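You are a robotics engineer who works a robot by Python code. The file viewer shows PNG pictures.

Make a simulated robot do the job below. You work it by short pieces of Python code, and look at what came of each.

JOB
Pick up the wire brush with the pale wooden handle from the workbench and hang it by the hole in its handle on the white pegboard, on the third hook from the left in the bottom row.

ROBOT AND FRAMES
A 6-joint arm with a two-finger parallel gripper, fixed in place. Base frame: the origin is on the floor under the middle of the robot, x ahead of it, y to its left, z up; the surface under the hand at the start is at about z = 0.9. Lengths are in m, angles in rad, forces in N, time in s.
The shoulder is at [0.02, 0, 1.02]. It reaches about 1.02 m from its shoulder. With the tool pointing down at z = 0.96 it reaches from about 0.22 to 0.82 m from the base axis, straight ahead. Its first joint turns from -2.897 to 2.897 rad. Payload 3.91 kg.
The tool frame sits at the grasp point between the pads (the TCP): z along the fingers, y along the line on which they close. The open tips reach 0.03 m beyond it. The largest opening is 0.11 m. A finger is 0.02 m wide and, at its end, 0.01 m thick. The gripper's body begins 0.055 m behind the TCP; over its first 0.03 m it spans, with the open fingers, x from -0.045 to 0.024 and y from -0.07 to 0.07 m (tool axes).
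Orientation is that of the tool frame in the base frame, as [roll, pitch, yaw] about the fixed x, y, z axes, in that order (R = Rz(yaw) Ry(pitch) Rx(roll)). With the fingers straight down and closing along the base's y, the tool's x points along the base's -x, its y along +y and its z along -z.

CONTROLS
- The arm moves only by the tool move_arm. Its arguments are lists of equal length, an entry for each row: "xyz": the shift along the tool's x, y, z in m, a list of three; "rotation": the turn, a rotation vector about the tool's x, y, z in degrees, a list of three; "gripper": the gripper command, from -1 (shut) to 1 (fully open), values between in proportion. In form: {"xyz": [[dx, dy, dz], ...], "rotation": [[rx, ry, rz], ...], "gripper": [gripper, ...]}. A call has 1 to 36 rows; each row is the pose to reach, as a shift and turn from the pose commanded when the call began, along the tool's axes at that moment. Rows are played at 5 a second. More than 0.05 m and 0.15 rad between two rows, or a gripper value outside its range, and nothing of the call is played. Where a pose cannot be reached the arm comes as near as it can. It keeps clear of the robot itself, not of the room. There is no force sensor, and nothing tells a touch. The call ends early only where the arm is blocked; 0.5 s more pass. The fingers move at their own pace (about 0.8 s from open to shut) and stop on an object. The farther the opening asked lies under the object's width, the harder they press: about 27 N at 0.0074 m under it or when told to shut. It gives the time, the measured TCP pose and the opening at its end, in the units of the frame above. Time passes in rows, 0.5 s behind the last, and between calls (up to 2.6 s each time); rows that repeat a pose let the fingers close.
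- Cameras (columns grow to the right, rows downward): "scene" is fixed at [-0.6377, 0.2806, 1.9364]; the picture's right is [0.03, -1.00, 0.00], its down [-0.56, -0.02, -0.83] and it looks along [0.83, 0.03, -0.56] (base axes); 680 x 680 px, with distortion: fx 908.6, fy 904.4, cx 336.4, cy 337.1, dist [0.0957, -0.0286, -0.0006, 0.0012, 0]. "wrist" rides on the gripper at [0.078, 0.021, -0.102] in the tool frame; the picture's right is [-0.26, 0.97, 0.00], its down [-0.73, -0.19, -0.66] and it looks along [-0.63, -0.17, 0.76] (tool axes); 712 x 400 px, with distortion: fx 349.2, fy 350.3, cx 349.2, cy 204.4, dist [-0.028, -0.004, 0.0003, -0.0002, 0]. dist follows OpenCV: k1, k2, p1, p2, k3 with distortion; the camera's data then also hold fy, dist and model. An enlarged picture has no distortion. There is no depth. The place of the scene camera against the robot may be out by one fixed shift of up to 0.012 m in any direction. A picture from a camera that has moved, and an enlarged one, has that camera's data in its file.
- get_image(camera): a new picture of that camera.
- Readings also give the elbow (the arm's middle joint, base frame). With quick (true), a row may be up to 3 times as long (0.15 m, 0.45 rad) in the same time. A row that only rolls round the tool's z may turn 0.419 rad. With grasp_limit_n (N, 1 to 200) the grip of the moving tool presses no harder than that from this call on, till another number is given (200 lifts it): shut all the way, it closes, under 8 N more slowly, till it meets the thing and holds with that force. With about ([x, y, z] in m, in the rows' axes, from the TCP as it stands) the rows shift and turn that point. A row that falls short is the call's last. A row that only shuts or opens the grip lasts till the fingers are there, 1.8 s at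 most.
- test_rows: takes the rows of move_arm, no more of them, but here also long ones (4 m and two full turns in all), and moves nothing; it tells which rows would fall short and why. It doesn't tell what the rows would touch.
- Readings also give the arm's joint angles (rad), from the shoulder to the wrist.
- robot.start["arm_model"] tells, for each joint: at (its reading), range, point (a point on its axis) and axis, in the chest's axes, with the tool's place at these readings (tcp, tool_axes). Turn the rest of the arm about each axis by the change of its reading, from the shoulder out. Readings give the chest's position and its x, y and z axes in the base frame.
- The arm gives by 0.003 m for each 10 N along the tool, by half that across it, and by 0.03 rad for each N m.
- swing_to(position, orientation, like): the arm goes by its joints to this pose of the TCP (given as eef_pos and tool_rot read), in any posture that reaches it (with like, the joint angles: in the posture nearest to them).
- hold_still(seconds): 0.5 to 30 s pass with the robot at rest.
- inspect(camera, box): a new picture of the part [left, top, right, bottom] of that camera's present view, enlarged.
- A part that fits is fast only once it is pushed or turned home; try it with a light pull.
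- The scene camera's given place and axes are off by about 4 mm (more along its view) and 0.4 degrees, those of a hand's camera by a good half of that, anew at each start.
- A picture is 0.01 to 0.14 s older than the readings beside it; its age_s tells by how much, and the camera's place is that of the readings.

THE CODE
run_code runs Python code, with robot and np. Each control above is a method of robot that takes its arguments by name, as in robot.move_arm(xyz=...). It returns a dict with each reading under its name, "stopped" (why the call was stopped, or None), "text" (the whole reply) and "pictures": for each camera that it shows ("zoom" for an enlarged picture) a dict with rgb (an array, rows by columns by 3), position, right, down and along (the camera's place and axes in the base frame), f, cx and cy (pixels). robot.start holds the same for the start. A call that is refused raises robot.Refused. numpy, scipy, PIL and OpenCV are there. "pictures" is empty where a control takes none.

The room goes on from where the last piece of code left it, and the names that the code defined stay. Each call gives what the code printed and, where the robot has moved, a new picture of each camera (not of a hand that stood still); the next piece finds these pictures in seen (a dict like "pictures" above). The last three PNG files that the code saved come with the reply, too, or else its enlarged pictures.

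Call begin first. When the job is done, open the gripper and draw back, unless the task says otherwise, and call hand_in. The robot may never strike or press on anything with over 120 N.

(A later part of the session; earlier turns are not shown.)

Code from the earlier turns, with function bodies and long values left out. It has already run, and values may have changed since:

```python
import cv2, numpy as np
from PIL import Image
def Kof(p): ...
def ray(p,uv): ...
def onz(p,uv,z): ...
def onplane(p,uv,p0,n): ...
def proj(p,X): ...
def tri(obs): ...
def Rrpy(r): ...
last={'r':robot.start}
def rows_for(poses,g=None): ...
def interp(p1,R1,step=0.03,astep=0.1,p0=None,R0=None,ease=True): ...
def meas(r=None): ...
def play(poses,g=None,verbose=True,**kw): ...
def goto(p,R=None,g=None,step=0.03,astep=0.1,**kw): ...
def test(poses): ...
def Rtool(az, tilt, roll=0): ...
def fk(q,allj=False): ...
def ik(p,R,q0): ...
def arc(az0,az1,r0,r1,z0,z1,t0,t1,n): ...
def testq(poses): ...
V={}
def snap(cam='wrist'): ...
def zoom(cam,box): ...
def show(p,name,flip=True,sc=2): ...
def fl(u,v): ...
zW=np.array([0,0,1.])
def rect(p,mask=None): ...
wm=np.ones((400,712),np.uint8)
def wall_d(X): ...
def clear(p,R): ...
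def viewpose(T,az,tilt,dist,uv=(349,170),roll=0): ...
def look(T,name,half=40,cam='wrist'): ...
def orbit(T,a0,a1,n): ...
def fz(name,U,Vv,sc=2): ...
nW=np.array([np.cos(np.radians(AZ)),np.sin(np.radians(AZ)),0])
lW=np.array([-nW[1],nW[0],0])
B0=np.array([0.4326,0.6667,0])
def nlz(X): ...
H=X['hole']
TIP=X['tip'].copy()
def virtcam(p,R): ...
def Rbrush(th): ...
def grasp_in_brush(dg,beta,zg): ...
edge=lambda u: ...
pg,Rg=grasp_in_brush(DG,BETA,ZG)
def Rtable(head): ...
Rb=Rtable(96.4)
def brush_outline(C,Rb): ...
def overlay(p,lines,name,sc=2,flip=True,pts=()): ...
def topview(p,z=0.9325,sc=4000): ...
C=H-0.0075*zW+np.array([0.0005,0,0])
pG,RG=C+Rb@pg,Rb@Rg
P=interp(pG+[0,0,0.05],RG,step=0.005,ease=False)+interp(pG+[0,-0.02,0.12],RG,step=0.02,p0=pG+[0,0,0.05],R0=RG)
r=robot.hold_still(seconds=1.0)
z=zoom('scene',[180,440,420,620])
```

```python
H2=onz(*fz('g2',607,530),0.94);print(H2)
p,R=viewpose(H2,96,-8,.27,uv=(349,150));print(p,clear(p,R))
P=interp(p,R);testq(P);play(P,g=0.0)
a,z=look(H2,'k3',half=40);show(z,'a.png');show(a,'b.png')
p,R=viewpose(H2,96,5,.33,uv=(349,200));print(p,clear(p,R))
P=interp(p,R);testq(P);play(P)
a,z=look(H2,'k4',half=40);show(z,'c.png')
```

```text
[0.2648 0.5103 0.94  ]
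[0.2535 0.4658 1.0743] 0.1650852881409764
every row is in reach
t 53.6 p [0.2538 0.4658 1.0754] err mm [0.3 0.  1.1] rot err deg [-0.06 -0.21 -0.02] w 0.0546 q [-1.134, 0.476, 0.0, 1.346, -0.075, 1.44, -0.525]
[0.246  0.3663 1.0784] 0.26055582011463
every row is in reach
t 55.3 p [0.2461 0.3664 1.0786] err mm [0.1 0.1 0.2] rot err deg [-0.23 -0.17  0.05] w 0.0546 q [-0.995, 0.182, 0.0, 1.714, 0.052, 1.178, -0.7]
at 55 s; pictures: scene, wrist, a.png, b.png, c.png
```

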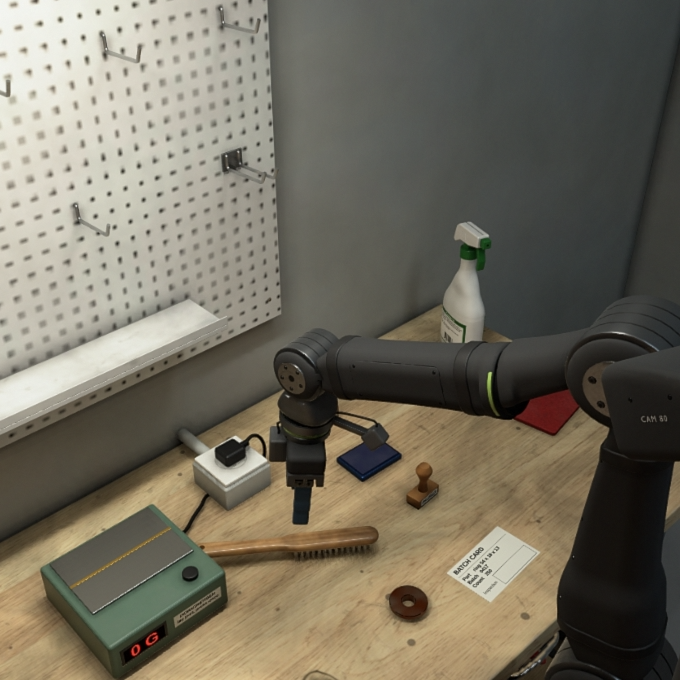

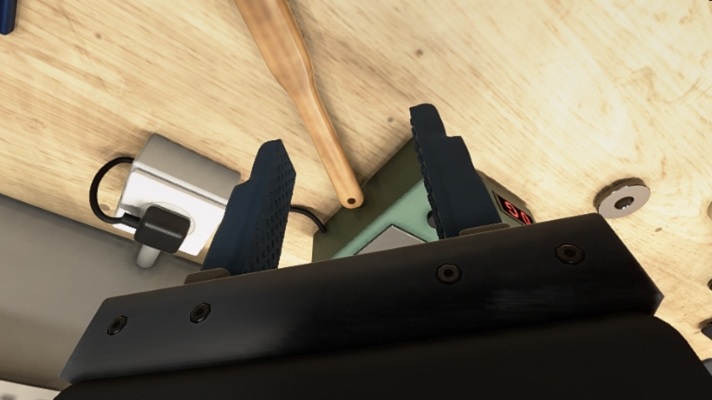

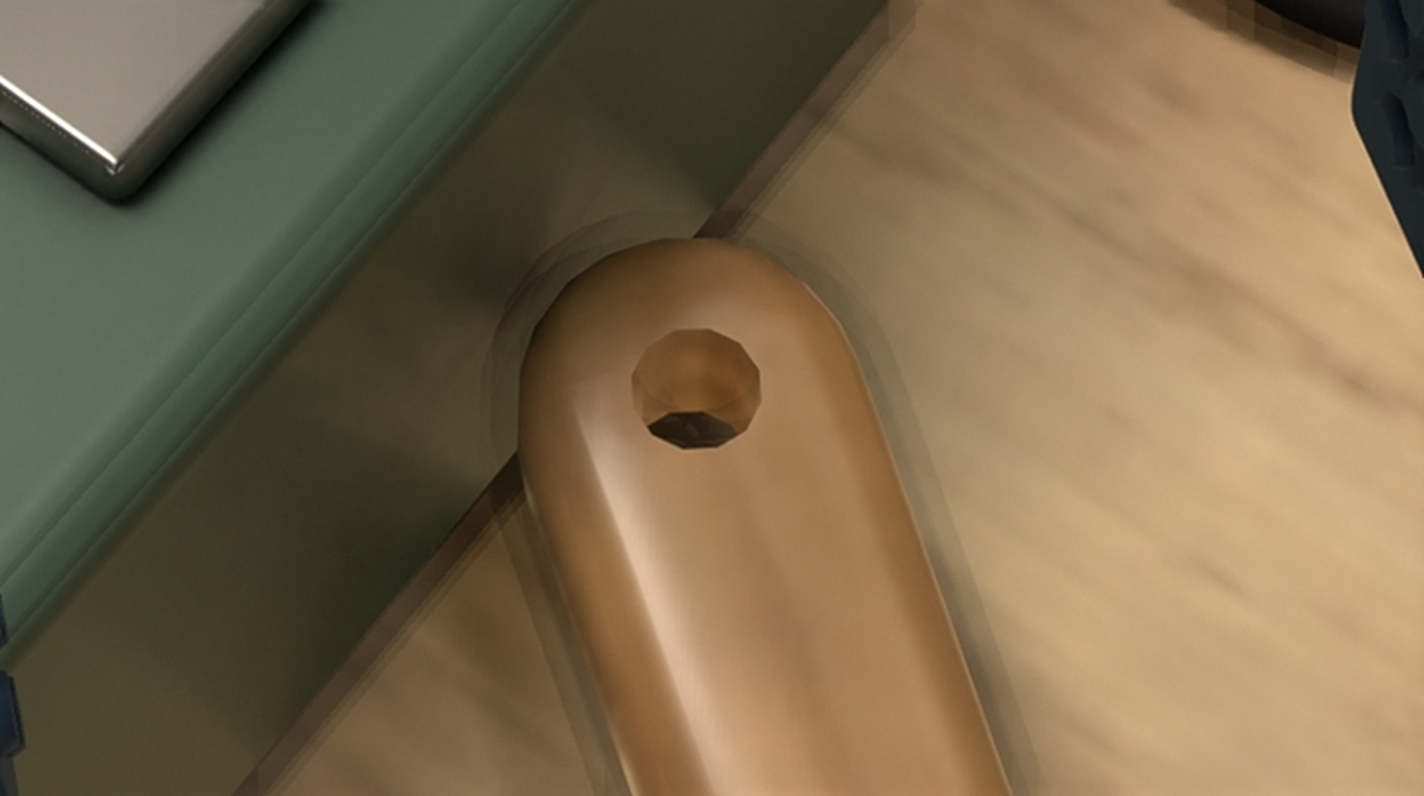

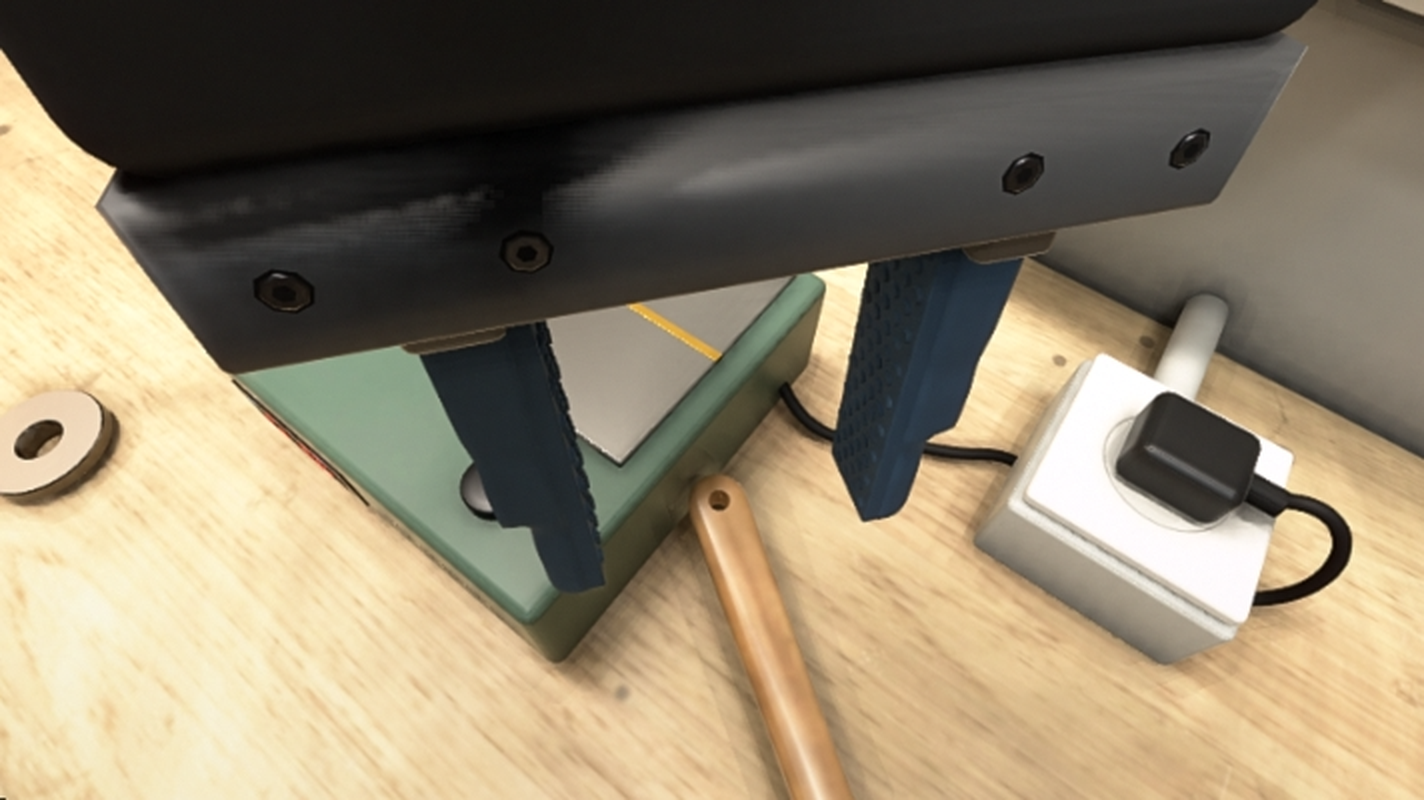

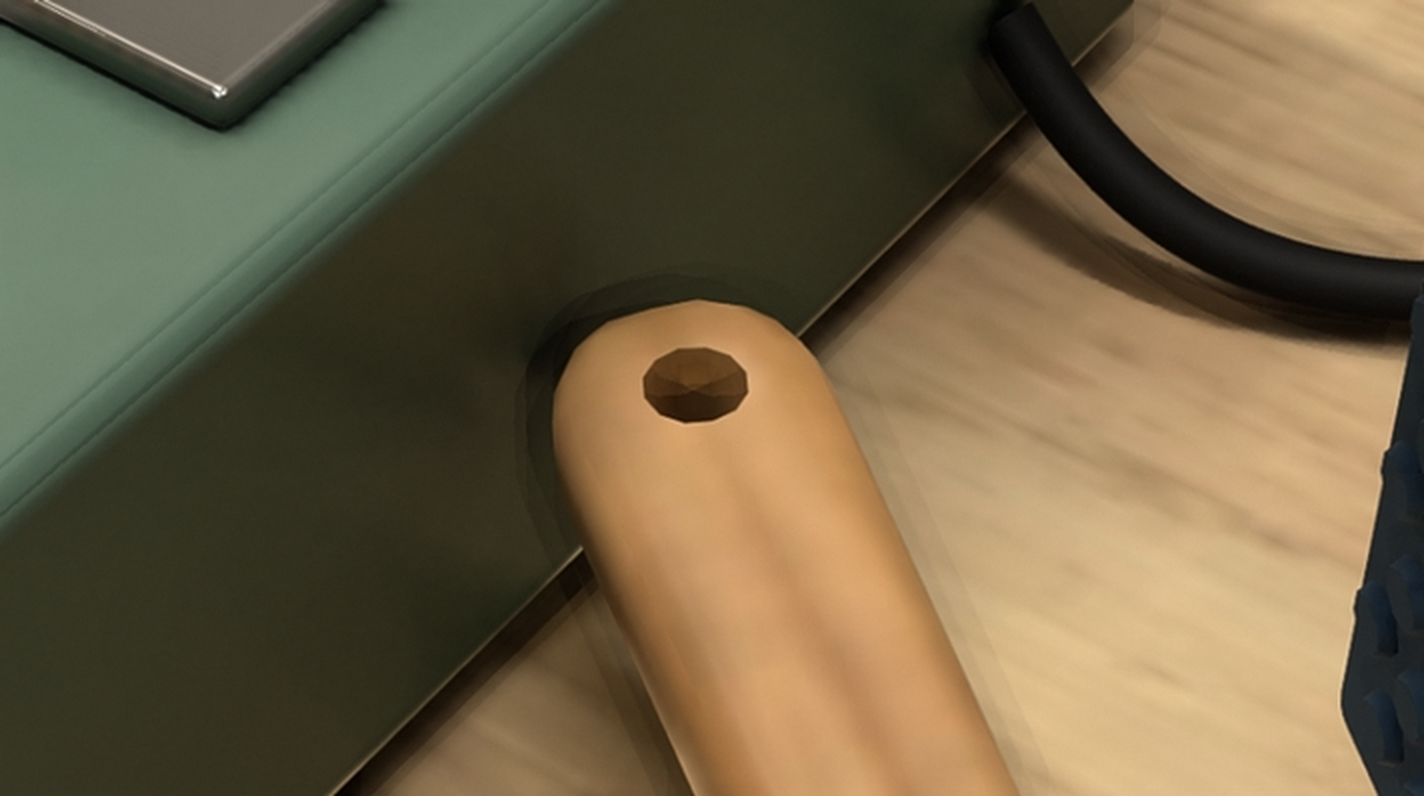

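```python
H2,res=tri([fz('k3z',696.5,389),fz('k4z',695.5,385),fz('g2',607,530)]);print(H2,res)
print('plate corner',tri([fz('k3z',118,170),fz('k4z',219,93)]))
print('top corner',tri([fz('k3',530,620),fz('g2',392,592),fz('g0',384,530)]))
print('bot corner',tri([fz('k3',556,661),fz('g2',441,697),fz('g0',437,641)]))
print('back corner',tri([fz('k3',822,285),fz('g2',711,360),fz('g0',706,315)]))
print('button',tri([fz('g2',391,491),fz('g0',384,436),fz('k2',234,702)]))
for T in [0.013,0.014,0.015,0.016]:
    a=onz(*fz('k3z',694,412),H2[2]-T);a0=onz(*fz('k3z',696,329),H2[2]);print(T,(a-a0))
def topview(p,C,Rb,z=0.9325,sc=4000,x0=0.32,y0=0.54):
    xs=np.arange(x0,x0-0.11,-1/sc);ys=np.arange(y0,y0-0.29,-1/sc)
    Y,Xx=np.meshgrid(ys,xs);P=np.stack([Xx,Y,Xx*0+z],-1)
    uv=proj(p,P.reshape(-1,3)).reshape(Y.shape+(2,)).astype(np.float32)
    Xc=(P-p['position']);c=Xc@p['along'];bad=(np.linalg.norm(Xc,axis=-1)/np.maximum(c,1e-3))>1.7
    uv[bad]=-10
    im=cv2.remap(p['rgb'],uv[...,0],uv[...,1],cv2.INTER_CUBIC)
    L=brush_outline(C,Rb);px=np.stack([(y0-L[:,1])*sc,(x0-L[:,0])*sc],1)
    cv2.polylines(im,[np.round(px*16).astype(np.int32)],False,(0,255,255),1,cv2.LINE_AA,4)
    return im
C=H2-0.0075*zW;Rb=Rtable(99)
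Image.fromarray(np.vstack([topview(V[k],C,Rb) for k in ['g2','k3','k4']])).save('a.png')
```

```text
[0.264  0.512  0.9387] [array([0.1, 2. ]), array([-2.9, -2.8]), array([0.6, 0.2])]
plate corner (array([0.2289, 0.5144, 0.9737]), [array([ 3.5, -0.4]), array([-2.6, -0.1])])
top corner (array([0.197 , 0.4675, 0.9652]), [array([ 0.9, -0.4]), array([-1.3, -1.4]), array([0.4, 1.6])])
bot corner (array([0.1955, 0.4687, 0.9041]), [array([ 0.2, -0. ]), array([-1.6, -0.6]), array([1.4, 0.6])])
back corner (array([0.3203, 0.5921, 0.9644]), [array([-0.3,  0.3]), array([ 0. , -0.8]), array([0.2, 0.5])])
button (array([0.1873, 0.513 , 0.9724]), [array([-0.7, -1.2]), array([0.6, 1.6]), array([-0.1, -0.3])])
0.013 [ 0.0002 -0.0002 -0.013 ]
0.014 [ 0.0003  0.0002 -0.014 ]
0.015 [ 0.0004  0.0007 -0.015 ]
0.016 [ 0.0005  0.0011 -0.016 ]
at 55 s; pictures: a.png
```

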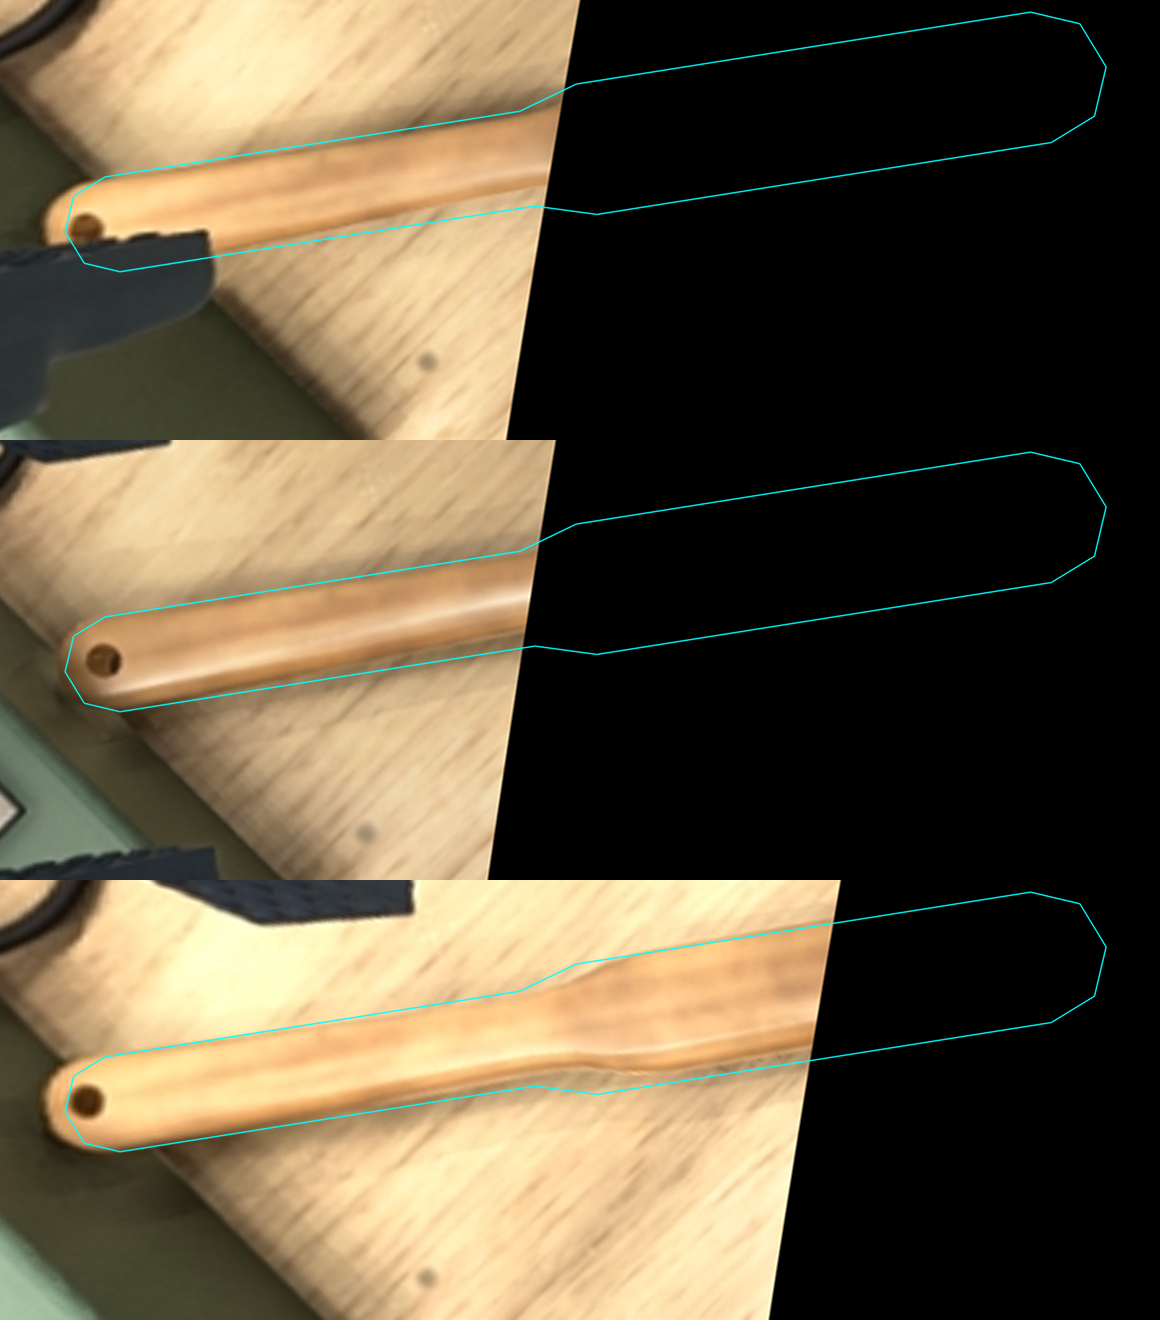

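```python
C=H2-0.007*zW;Rb=Rtable(99.5);pG,RG=C+Rb@pg,Rb@Rg;print(pG)
P=interp(pG+[0,0,0.08],RG,step=0.02);P+=interp(pG+[0,0,0.045],RG,step=0.01,p0=pG+[0,0,0.08],R0=RG)
testq(P);play(P,g=-0.1)
V['g3']=snap()
overlay(V['g3'],[brush_outline(C,Rb)[[-5,-4,-3,-2,-1,0,1,2,3,4]]],'a.png',pts=[H2])
```

```text
[0.2717 0.4665 0.9461]
every row is in reach
t 58.5 p [0.2726 0.4669 0.9899] err mm [ 0.9  0.4 -1.2] rot err deg [-0.17 -0.12  0.09] w 0.0494 q [-1.005, 0.447, 0.0, 1.642, 0.241, 0.859, -0.873]
at 59 s; pictures: scene, wrist, a.png
```

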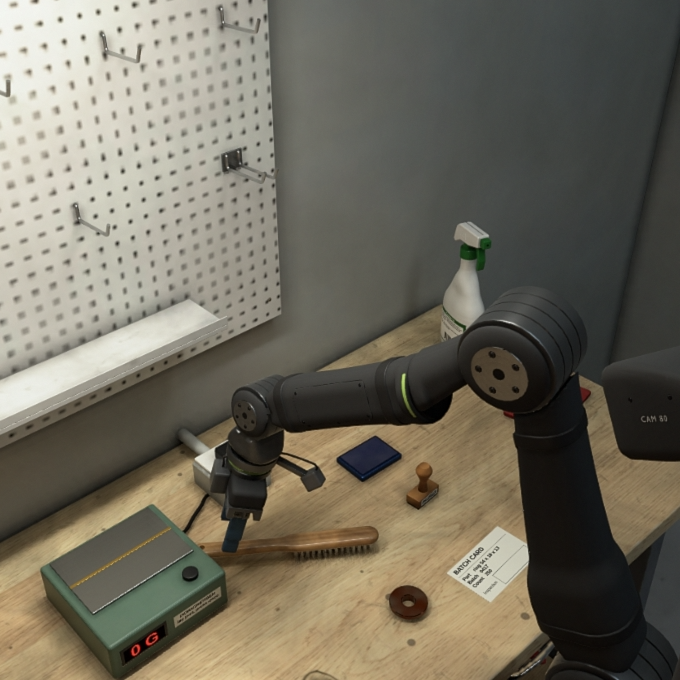

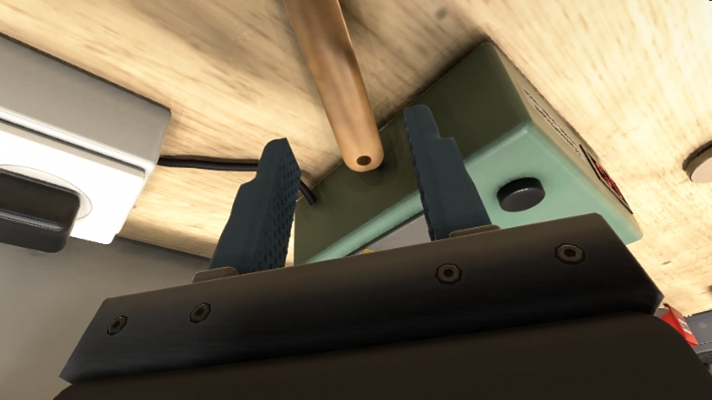

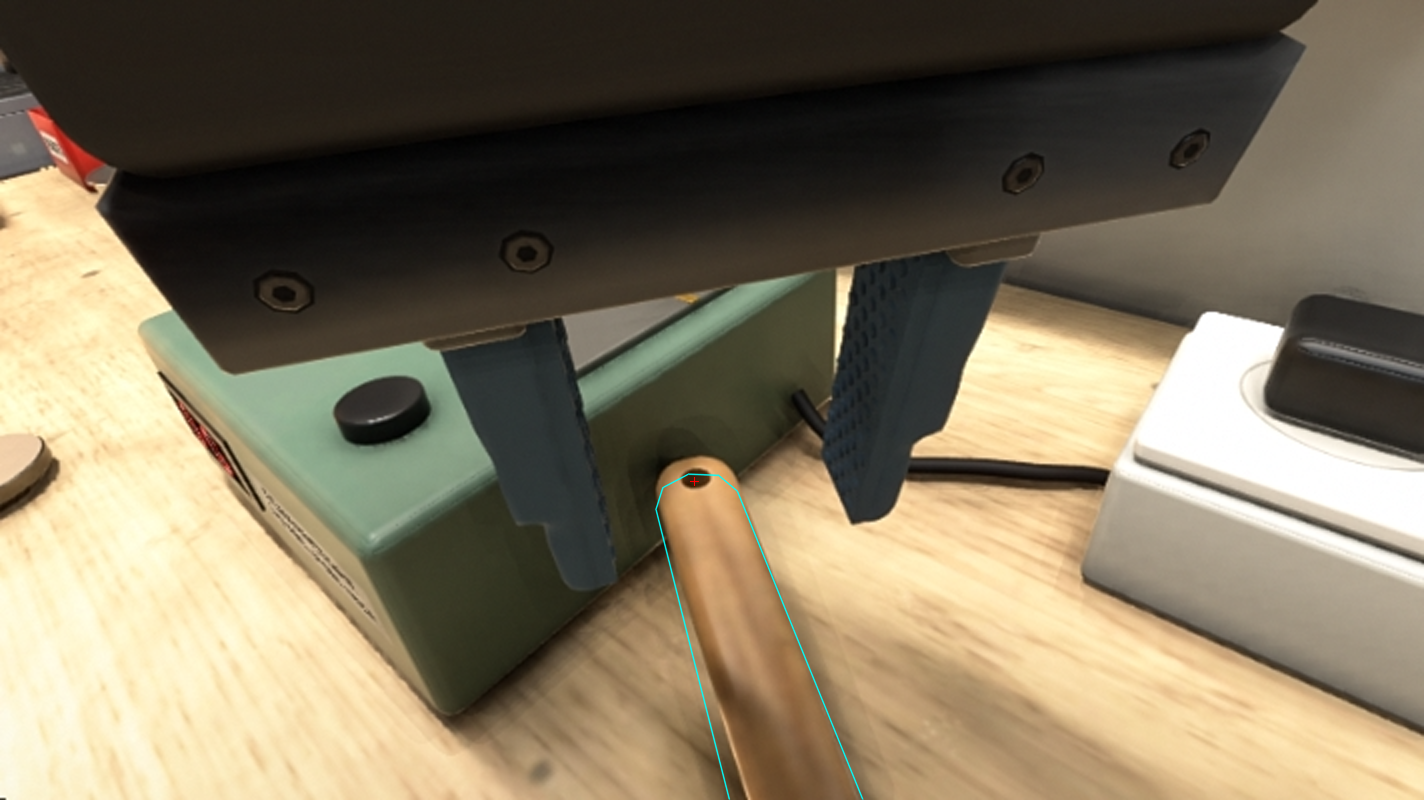

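```python
def darkspot(p,Xw,rad=12):
    uv=proj(p,Xw)[0];g=cv2.GaussianBlur(p['rgb'][...,0].astype(np.float32),(0,0),1.2)
    u0,v0=np.round(uv).astype(int);w=g[v0-4:v0+5,u0-6:u0+7];return w.min(),g[v0-22:v0-12,u0-6:u0+2].mean()
play(interp(pG+[0,0,0.022],RG,step=0.008))
p=snap();d=darkspot(p,H2);print(d)
if d[0]<0.6*d[1] and d[1]>120:
    play(interp(pG,RG,step=0.006))
a,z=look(H2,'g4',half=40);show(z,'a.png')
z=zoom('scene',[180,490,300,610]);V['g4s']=z;show(z,'b.png',flip=False,sc=1)
```

```text
t 59.8 p [0.2732 0.4663 0.9689] err mm [ 1.5 -0.2  0.8] rot err deg [-0.17 -0.12  0.09] w 0.0494 q [-1.004, 0.478, 0.0, 1.662, 0.251, 0.808, -0.892]
(np.float32(53.797382), np.float32(208.53018))
t 61.3 p [0.2729 0.4673 0.9468] err mm [1.2 0.8 0.7] rot err deg [-0.17 -0.12  0.09] w 0.0494 q [-1.004, 0.513, 0.0, 1.677, 0.265, 0.759, -0.909]
at 61 s; pictures: scene, wrist, a.png, b.png
```

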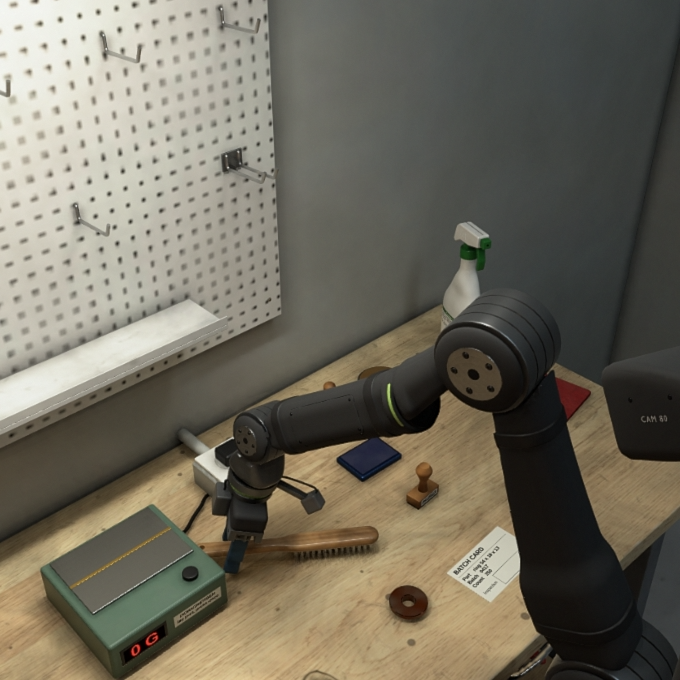

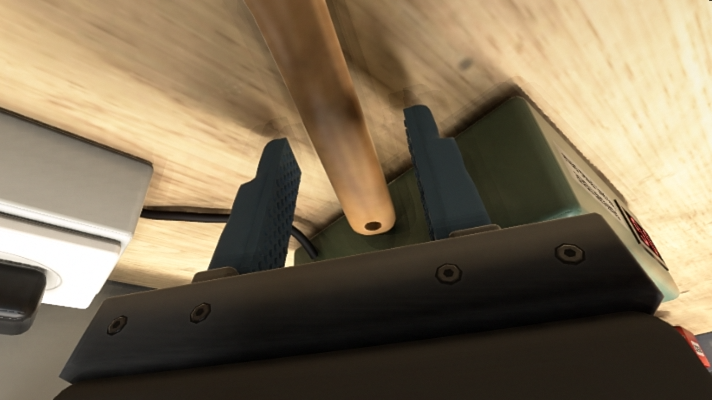

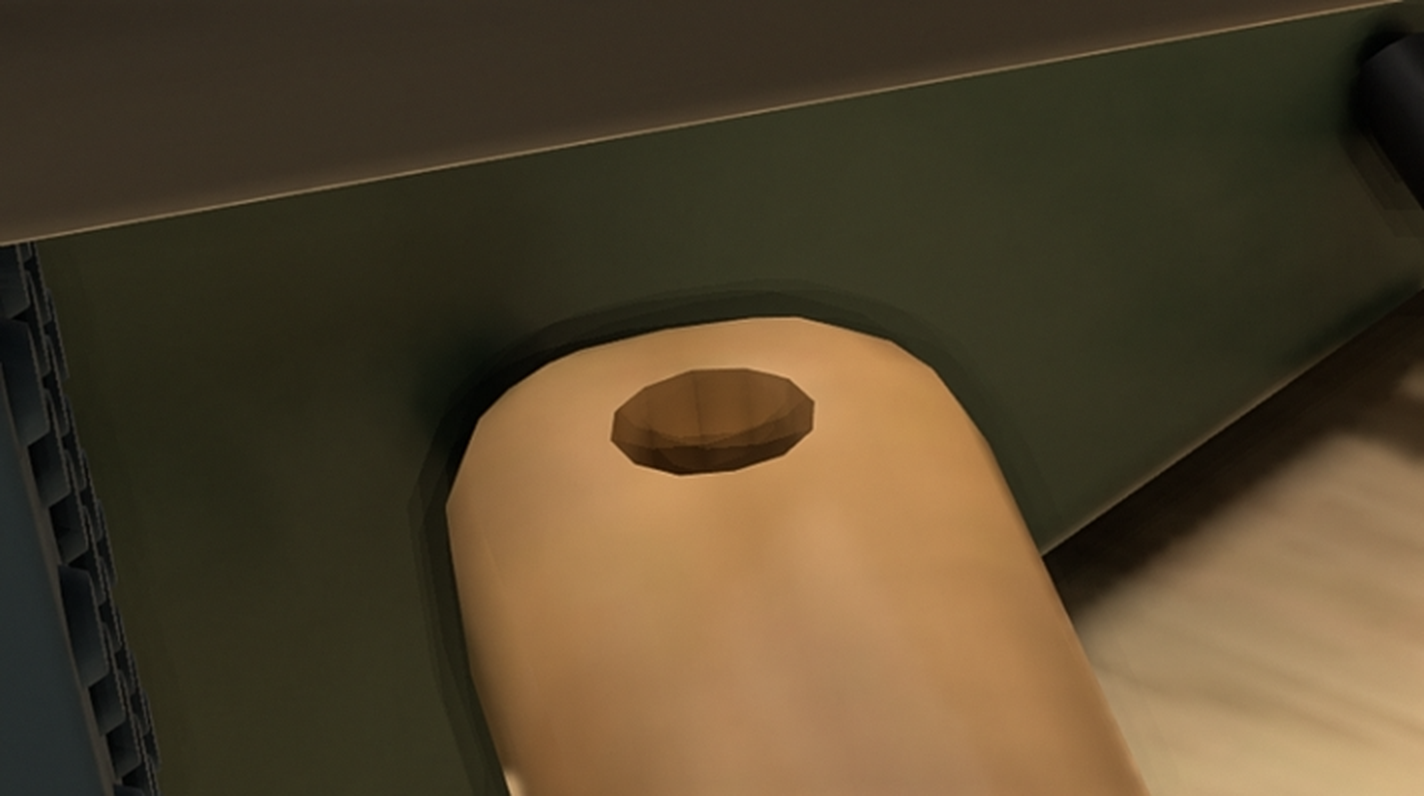

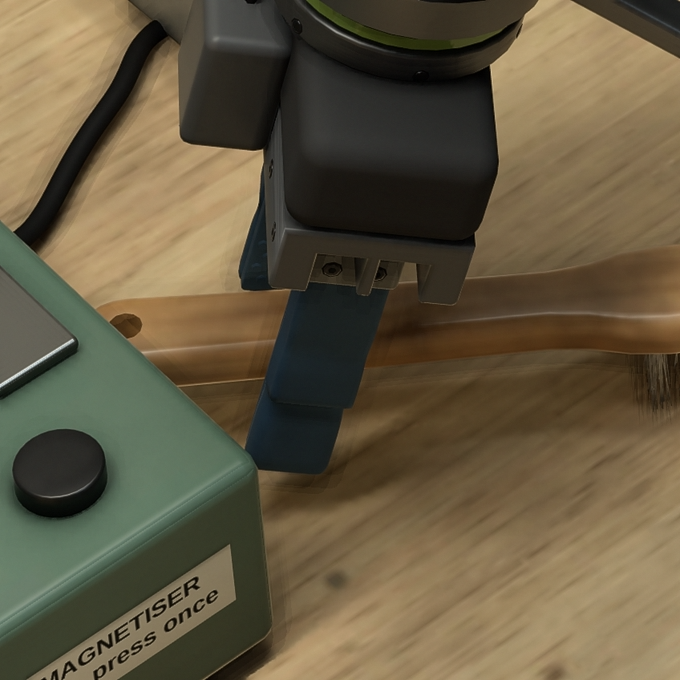

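```python
r=play([(pG,RG)]*2,g=-0.45)
r=play([(pG,RG)]*4,g=-1.0)
BOX=[313,192,433,260]
V['g5']=snap();V['g5z']=zoom('wrist',BOX);show(V['g5z'],'a.png')
play(interp(pG+np.array([0.001,-0.006,0.02]),RG,step=0.004))
V['g6']=snap();V['g6z']=zoom('wrist',BOX);show(V['g6z'],'b.png')
```

```text
t 62.3 p [0.2728 0.4672 0.9468] err mm [1.1 0.7 0.7] rot err deg [-0.17 -0.12  0.09] w 0.0308 q [-1.004, 0.513, 0.0, 1.677, 0.265, 0.759, -0.909]
t 63.7 p [0.2729 0.4672 0.9468] err mm [1.2 0.7 0.7] rot err deg [-0.15 -0.23  0.06] w 0.021 q [-1.004, 0.513, 0.0, 1.679, 0.265, 0.759, -0.909]
t 65.7 p [0.2734 0.4615 0.9671] err mm [0.7 1.  1. ] rot err deg [-0.06 -0.1   0.09] w 0.021 q [-0.997, 0.471, 0.0, 1.679, 0.262, 0.798, -0.906]
at 66 s; pictures: scene, wrist, a.png, b.png
```

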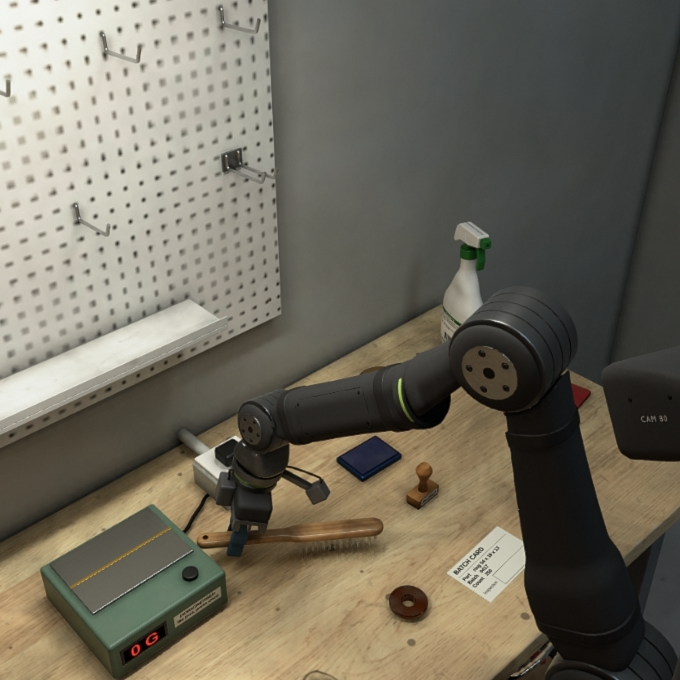

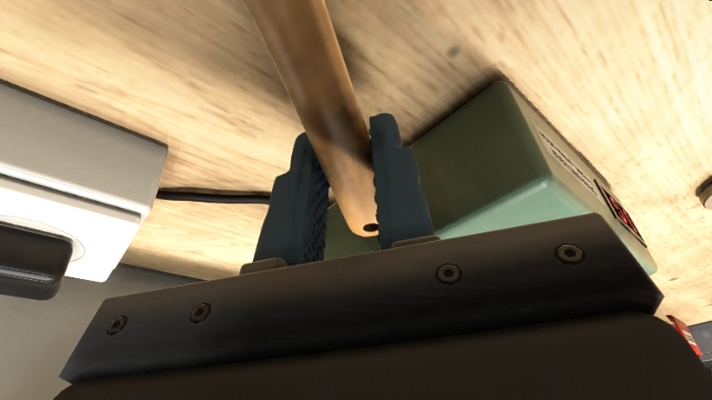

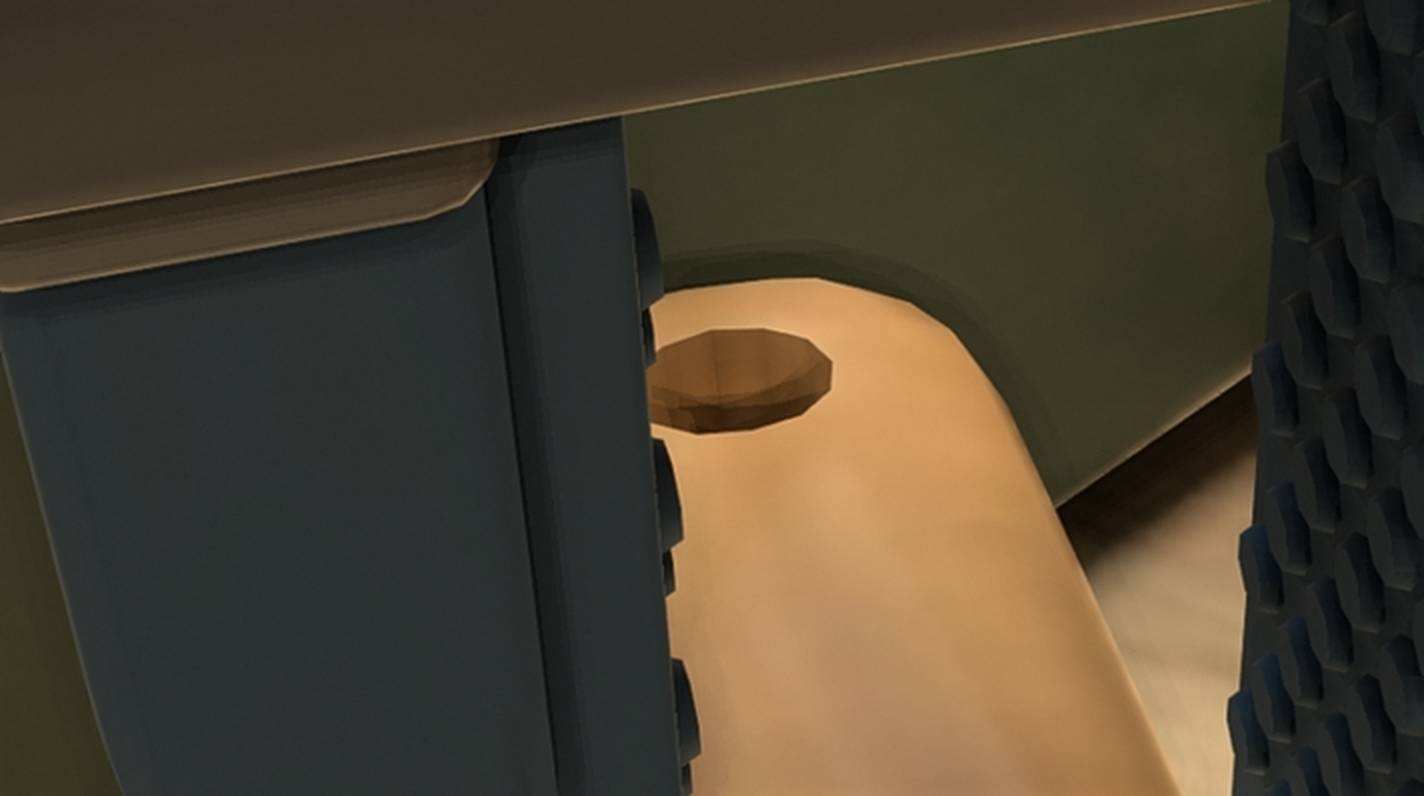

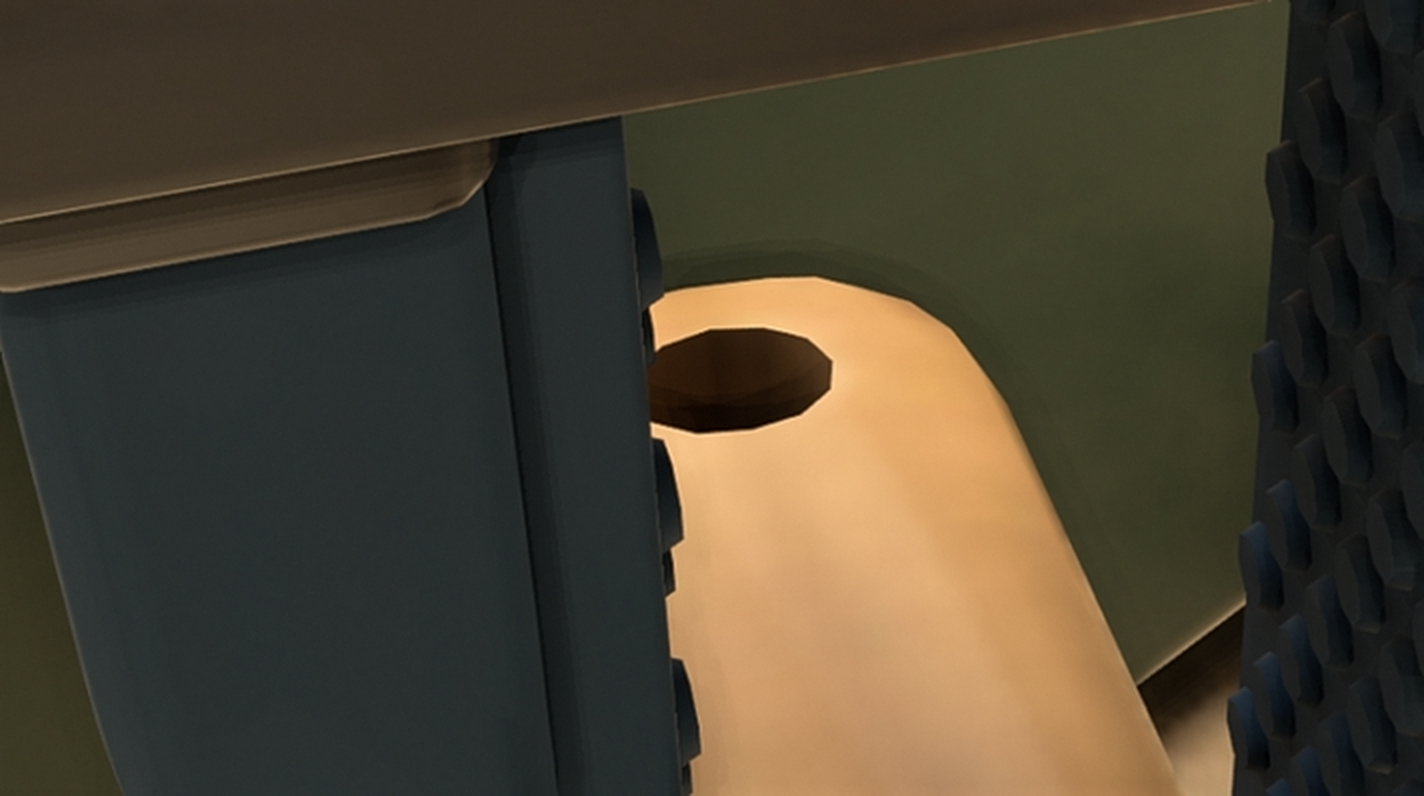

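```python
def toolpose(C,Rb): return C+Rb@pg,Rb@Rg
def brushpts(p,R):
    Rb_=R@Rg.T;C_=p-Rb_@pg;return np.array([C_+Rb_@np.array(x) for x in [(-0.013,0,0),(0.255,0,0.007),(0.25,0,-0.033),(0.125,0,-0.033)]])
p1=pG+np.array([0.003,-0.03,0.14])
P1=interp(p1,RG,step=0.02)
p2,R2=np.array([0.27,0.42,1.25]),Rtool(70,25)
P2=interp(p2,R2,step=0.02,astep=0.06,p0=p1,R0=RG)
Rb66=Rbrush(66);p3,R3=toolpose(TIP-0.06*nW+0.01*zW,Rb66)
P3=interp(p3,R3,step=0.02,astep=0.06,p0=p2,R0=R2)
for p,R in (P1+P2+P3)[::4]+[P3[-1]]:
    b=brushpts(p,R);print(p,round(clear(p,R),3),'brush wall',wall_d(b).min().round(3),'head',b[1],'r',np.hypot(b[1][0]-.02,b[1][1]).round(2))
testq(P1+P2)
play(P1+P2);testq(P3);play(P3)
V['t0']=snap();V['t0z']=zoom('wrist',BOX);show(V['t0z'],'a.png');show(V['t0'],'b.png')
```

```text
[0.2728 0.4593 0.9721] 0.182 brush wall 0.225 head [0.3072 0.2533 0.9646] r 0.38
[0.2738 0.4468 1.0346] 0.19 brush wall 0.233 head [0.3083 0.2408 1.0272] r 0.38
[0.2747 0.4365 1.0861] 0.197 brush wall 0.24 head [0.3091 0.2305 1.0787] r 0.37
[0.2731 0.431  1.1411] 0.209 brush wall 0.237 head [0.2719 0.2228 1.1227] r 0.34
[0.271  0.4237 1.2131] 0.23 brush wall 0.234 head [0.2236 0.2228 1.1803] r 0.3
[0.2709 0.4239 1.2553] 0.239 brush wall 0.23 head [0.1981 0.2325 1.2135] r 0.29
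[0.281  0.4652 1.3113] 0.209 brush wall 0.191 head [0.1815 0.2919 1.2501] r 0.33
[0.2918 0.5098 1.3718] 0.179 brush wall 0.15 head [0.1685 0.3621 1.2901] r 0.39
[0.2973 0.5326 1.4028] 0.163 brush wall 0.131 head [0.1641 0.4003 1.3111] r 0.43
every row is in reach
t 70.2 p [0.2708 0.4209 1.2503] err mm [0.8 0.9 0.3] rot err deg [-0.24  0.06  0.04] w 0.021 q [-0.993, 0.08, 0.0, 1.428, 0.101, 1.211, -0.244]
every row is in reach
t 73.0 p [0.2983 0.5328 1.4022] err mm [ 1.   0.2 -0.6] rot err deg [-0.16 -0.07 -0.15] w 0.021 q [-1.175, 0.305, 0.0, 0.86, -0.258, 1.326, 0.372]
at 73 s; pictures: scene, wrist, a.png, b.png
```

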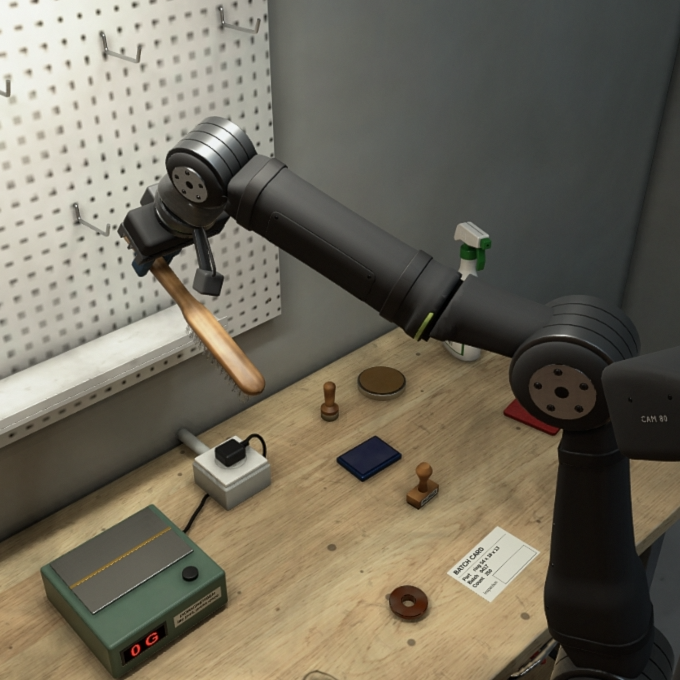

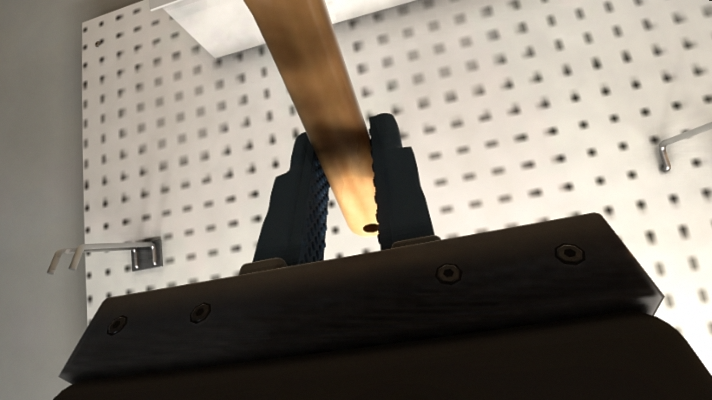

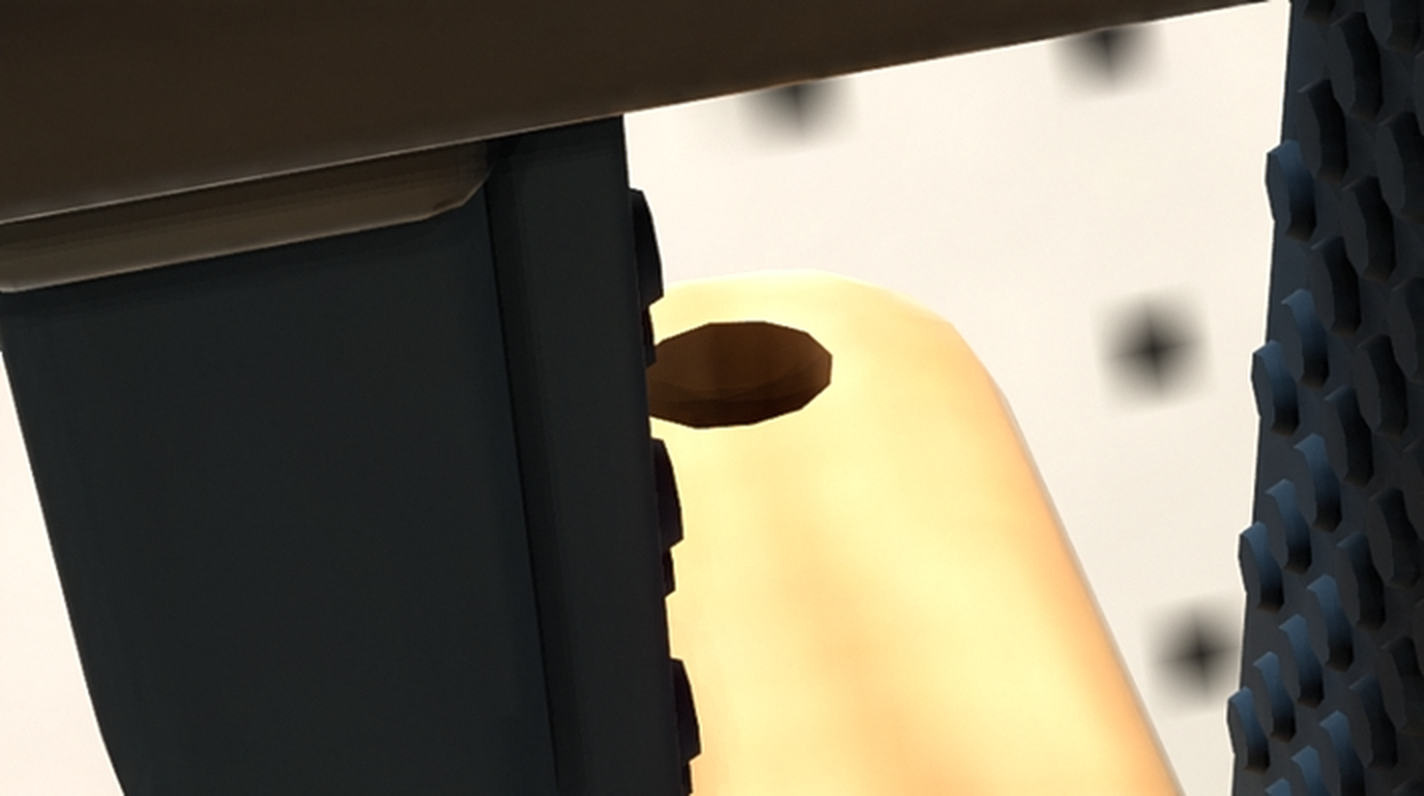

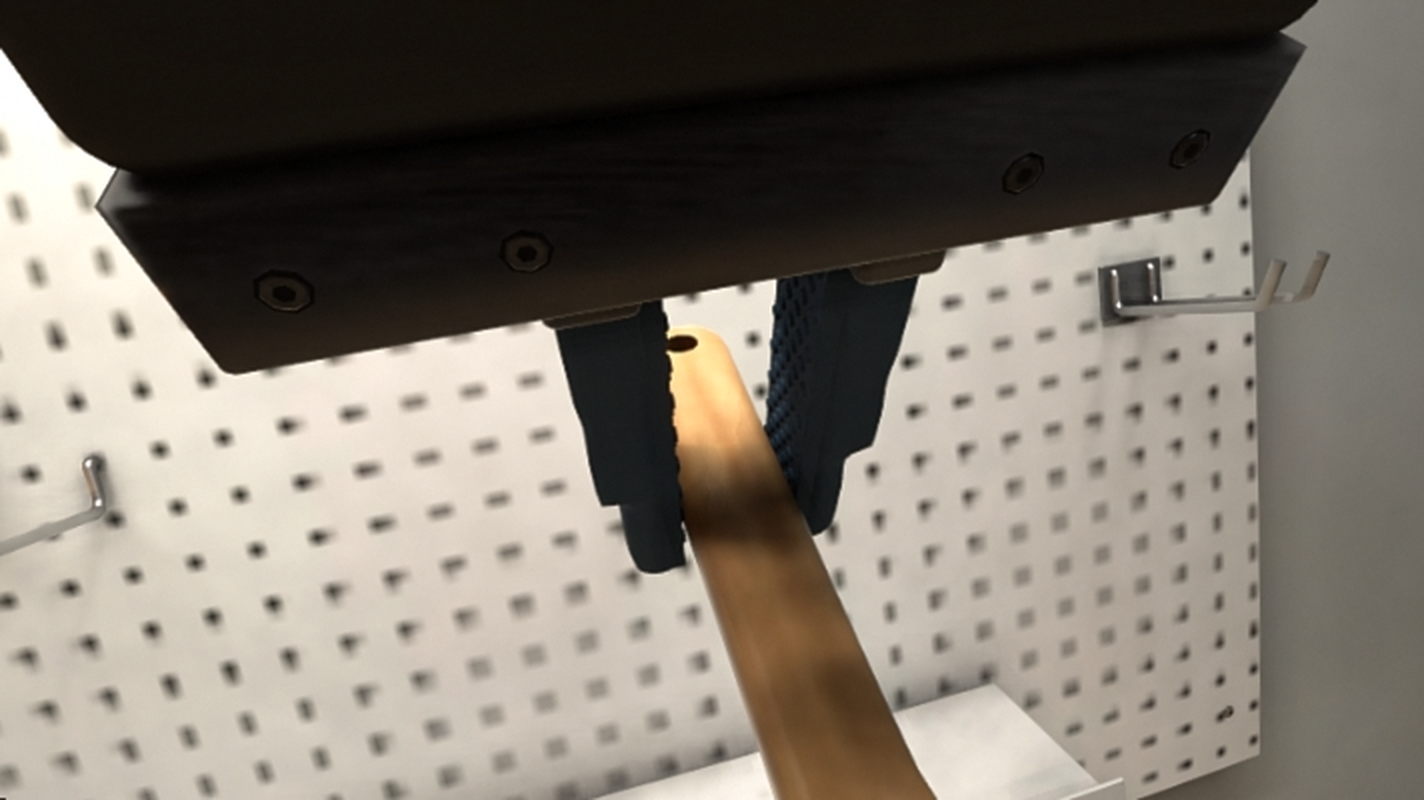

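```python
def camRt(p):
    M=np.array([p['right'],p['down'],p['along']]).T;U_,_,Vt=np.linalg.svd(M);return U_@Vt,np.array(p['position'])
def withpose(p,R,t):
    c=dict(p);c['position']=t;c['right'],c['down'],c['along']=R.T;return c
def pj(p,R,t,Xw):
    c=(Xw-t)@R;x=c[:,0]/c[:,2];y=c[:,1]/c[:,2];D=p.get('dist',np.zeros(5));r2=x*x+y*y;k=1+D[0]*r2+D[1]*r2*r2
    xd=x*k+2*D[2]*x*y+D[3]*(r2+2*x*x);yd=y*k+D[2]*(r2+2*y*y)+2*D[3]*x*y
    return np.stack([p['f']*xd+p['cx'],p.get('fy',p['f'])*yd+p['cy']],1)
wm_hold=np.ones((400,712),np.uint8)
cv2.fillPoly(wm_hold,[np.array([(50,400),(56,375),(100,292),(236,270),(250,255),(272,172),(290,132),(298,126),(238,0),(330,0),(368,110),(396,110),(404,142),(416,146),(438,232),(600,208),(668,295),(668,315),(712,350),(712,400)])],0)
PITCH=0.025
def bpt(l,z): return B0+np.asarray(l)[...,None]*lW+np.asarray(z)[...,None]*zW
NODE0=np.array([0.0003,1.396])
def detect(p,mask,R=None,t=None,pred=None):
    if R is None: R,t=camRt(p)
    g=p['rgb'].astype(np.float32).mean(2);res=0.0005
    ls=np.arange(-0.30,0.32,res);zs=np.arange(1.205,1.56,res);Lg,Zg=np.meshgrid(ls,zs);Xw=bpt(Lg,Zg).reshape(-1,3)
    uv=pj(p,R,t,Xw);c=(Xw-t)@R;bad=(c[:,2]<0.02)|(np.hypot(c[:,0],c[:,1])>1.35*c[:,2]);uv[bad]=-10
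    uv=uv.reshape(Lg.shape+(2,)).astype(np.float32)
    im=cv2.remap(g,uv[...,0],uv[...,1],cv2.INTER_LINEAR)
    mk=np.ones(g.shape,np.uint8) if mask is None else mask.copy(); mk[:2]=0;mk[-2:]=0;mk[:,:2]=0;mk[:,-2:]=0
    m=cv2.remap(mk,uv[...,0],uv[...,1],cv2.INTER_NEAREST)
    out={};w=20;yy,xx=np.mgrid[-w:w+1,-w:w+1];ring=(np.maximum(abs(xx),abs(yy))>=w-2);A=np.stack([xx[ring],yy[ring],np.ones(ring.sum())],1)
    for i in range(-11,13):
        for j in range(-7,7):
            if i==0 and j in(0,-1,-2): continue
            c0=NODE0+PITCH*np.array([i,j]) if pred is None or (i,j) not in pred else pred[(i,j)]
            cx,cy=(c0[0]-ls[0])/res,(c0[1]-zs[0])/res;ok=True
            for it in range(4):
                a,b=int(round(cx)),int(round(cy))
                if a<w or b<w or a+w>=im.shape[1] or b+w>=im.shape[0] or not m[b-w:b+w+1,a-w:a+w+1].all(): ok=False;break
                W=im[b-w:b+w+1,a-w:a+w+1];co=np.linalg.lstsq(A,W[ring],rcond=None)[0];bg=co[0]*xx+co[1]*yy+co[2]
                dk=np.clip(1-W/bg-0.06,0,None)
                if dk.sum()<5: ok=False;break
                cx,cy=a+(dk*xx).sum()/dk.sum(),b+(dk*yy).sum()/dk.sum()
            if not ok: continue
            if np.abs(W[ring]/bg[ring]-1).max()>0.07 or bg.mean()>250 or bg.mean()<90: continue
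            lz=np.array([ls[0]+cx*res,zs[0]+cy*res])
            if np.abs(lz-c0).max()>0.009: continue
            out[(i,j)]=(pj(p,R,t,bpt(lz[0],lz[1])[None])[0],lz)
    return out
DET={}
for n in ['p0','p1','h0','h1','h2','h3','s0','p3','t0','h0z','h1z','h2z','h3z']:
    DET[n]=detect(V[n],None if n.endswith('z') else (wm_hold if n[0]=='t' else wm))
    d=np.array([v[1]-NODE0-PITCH*np.array(k) for k,v in DET[n].items()]);print(n,len(d),(d.mean(0)*1e3).round(2),(d.std(0)*1e3).round(2))
```

```text
p0 171 [1.46 2.07] [2.14 1.01]
p1 143 [4.02 0.94] [1.62 0.95]
h0 103 [0.2  0.03] [1.42 0.45]
h1 132 [ 1.77 -0.87] [1.79 0.74]
h2 110 [-0.66 -1.23] [1.12 0.66]
h3 148 [2.42 0.52] [2.1 0.6]
s0 18 [-0.53 -3.02] [3.15 0.53]
p3 73 [ 1.07 -3.12] [2.75 0.94]
t0 116 [-0.56 -1.91] [1.96 0.84]
h0z 11 [0.14 0.49] [0.75 0.17]
h1z 31 [2.24 0.  ] [1.4  0.39]
h2z 22 [-0.5  -0.43] [0.68 0.21]
h3z 14 [1.56 1.27] [0.92 0.18]
at 73 s; pictures: none, as the robot has not moved
```

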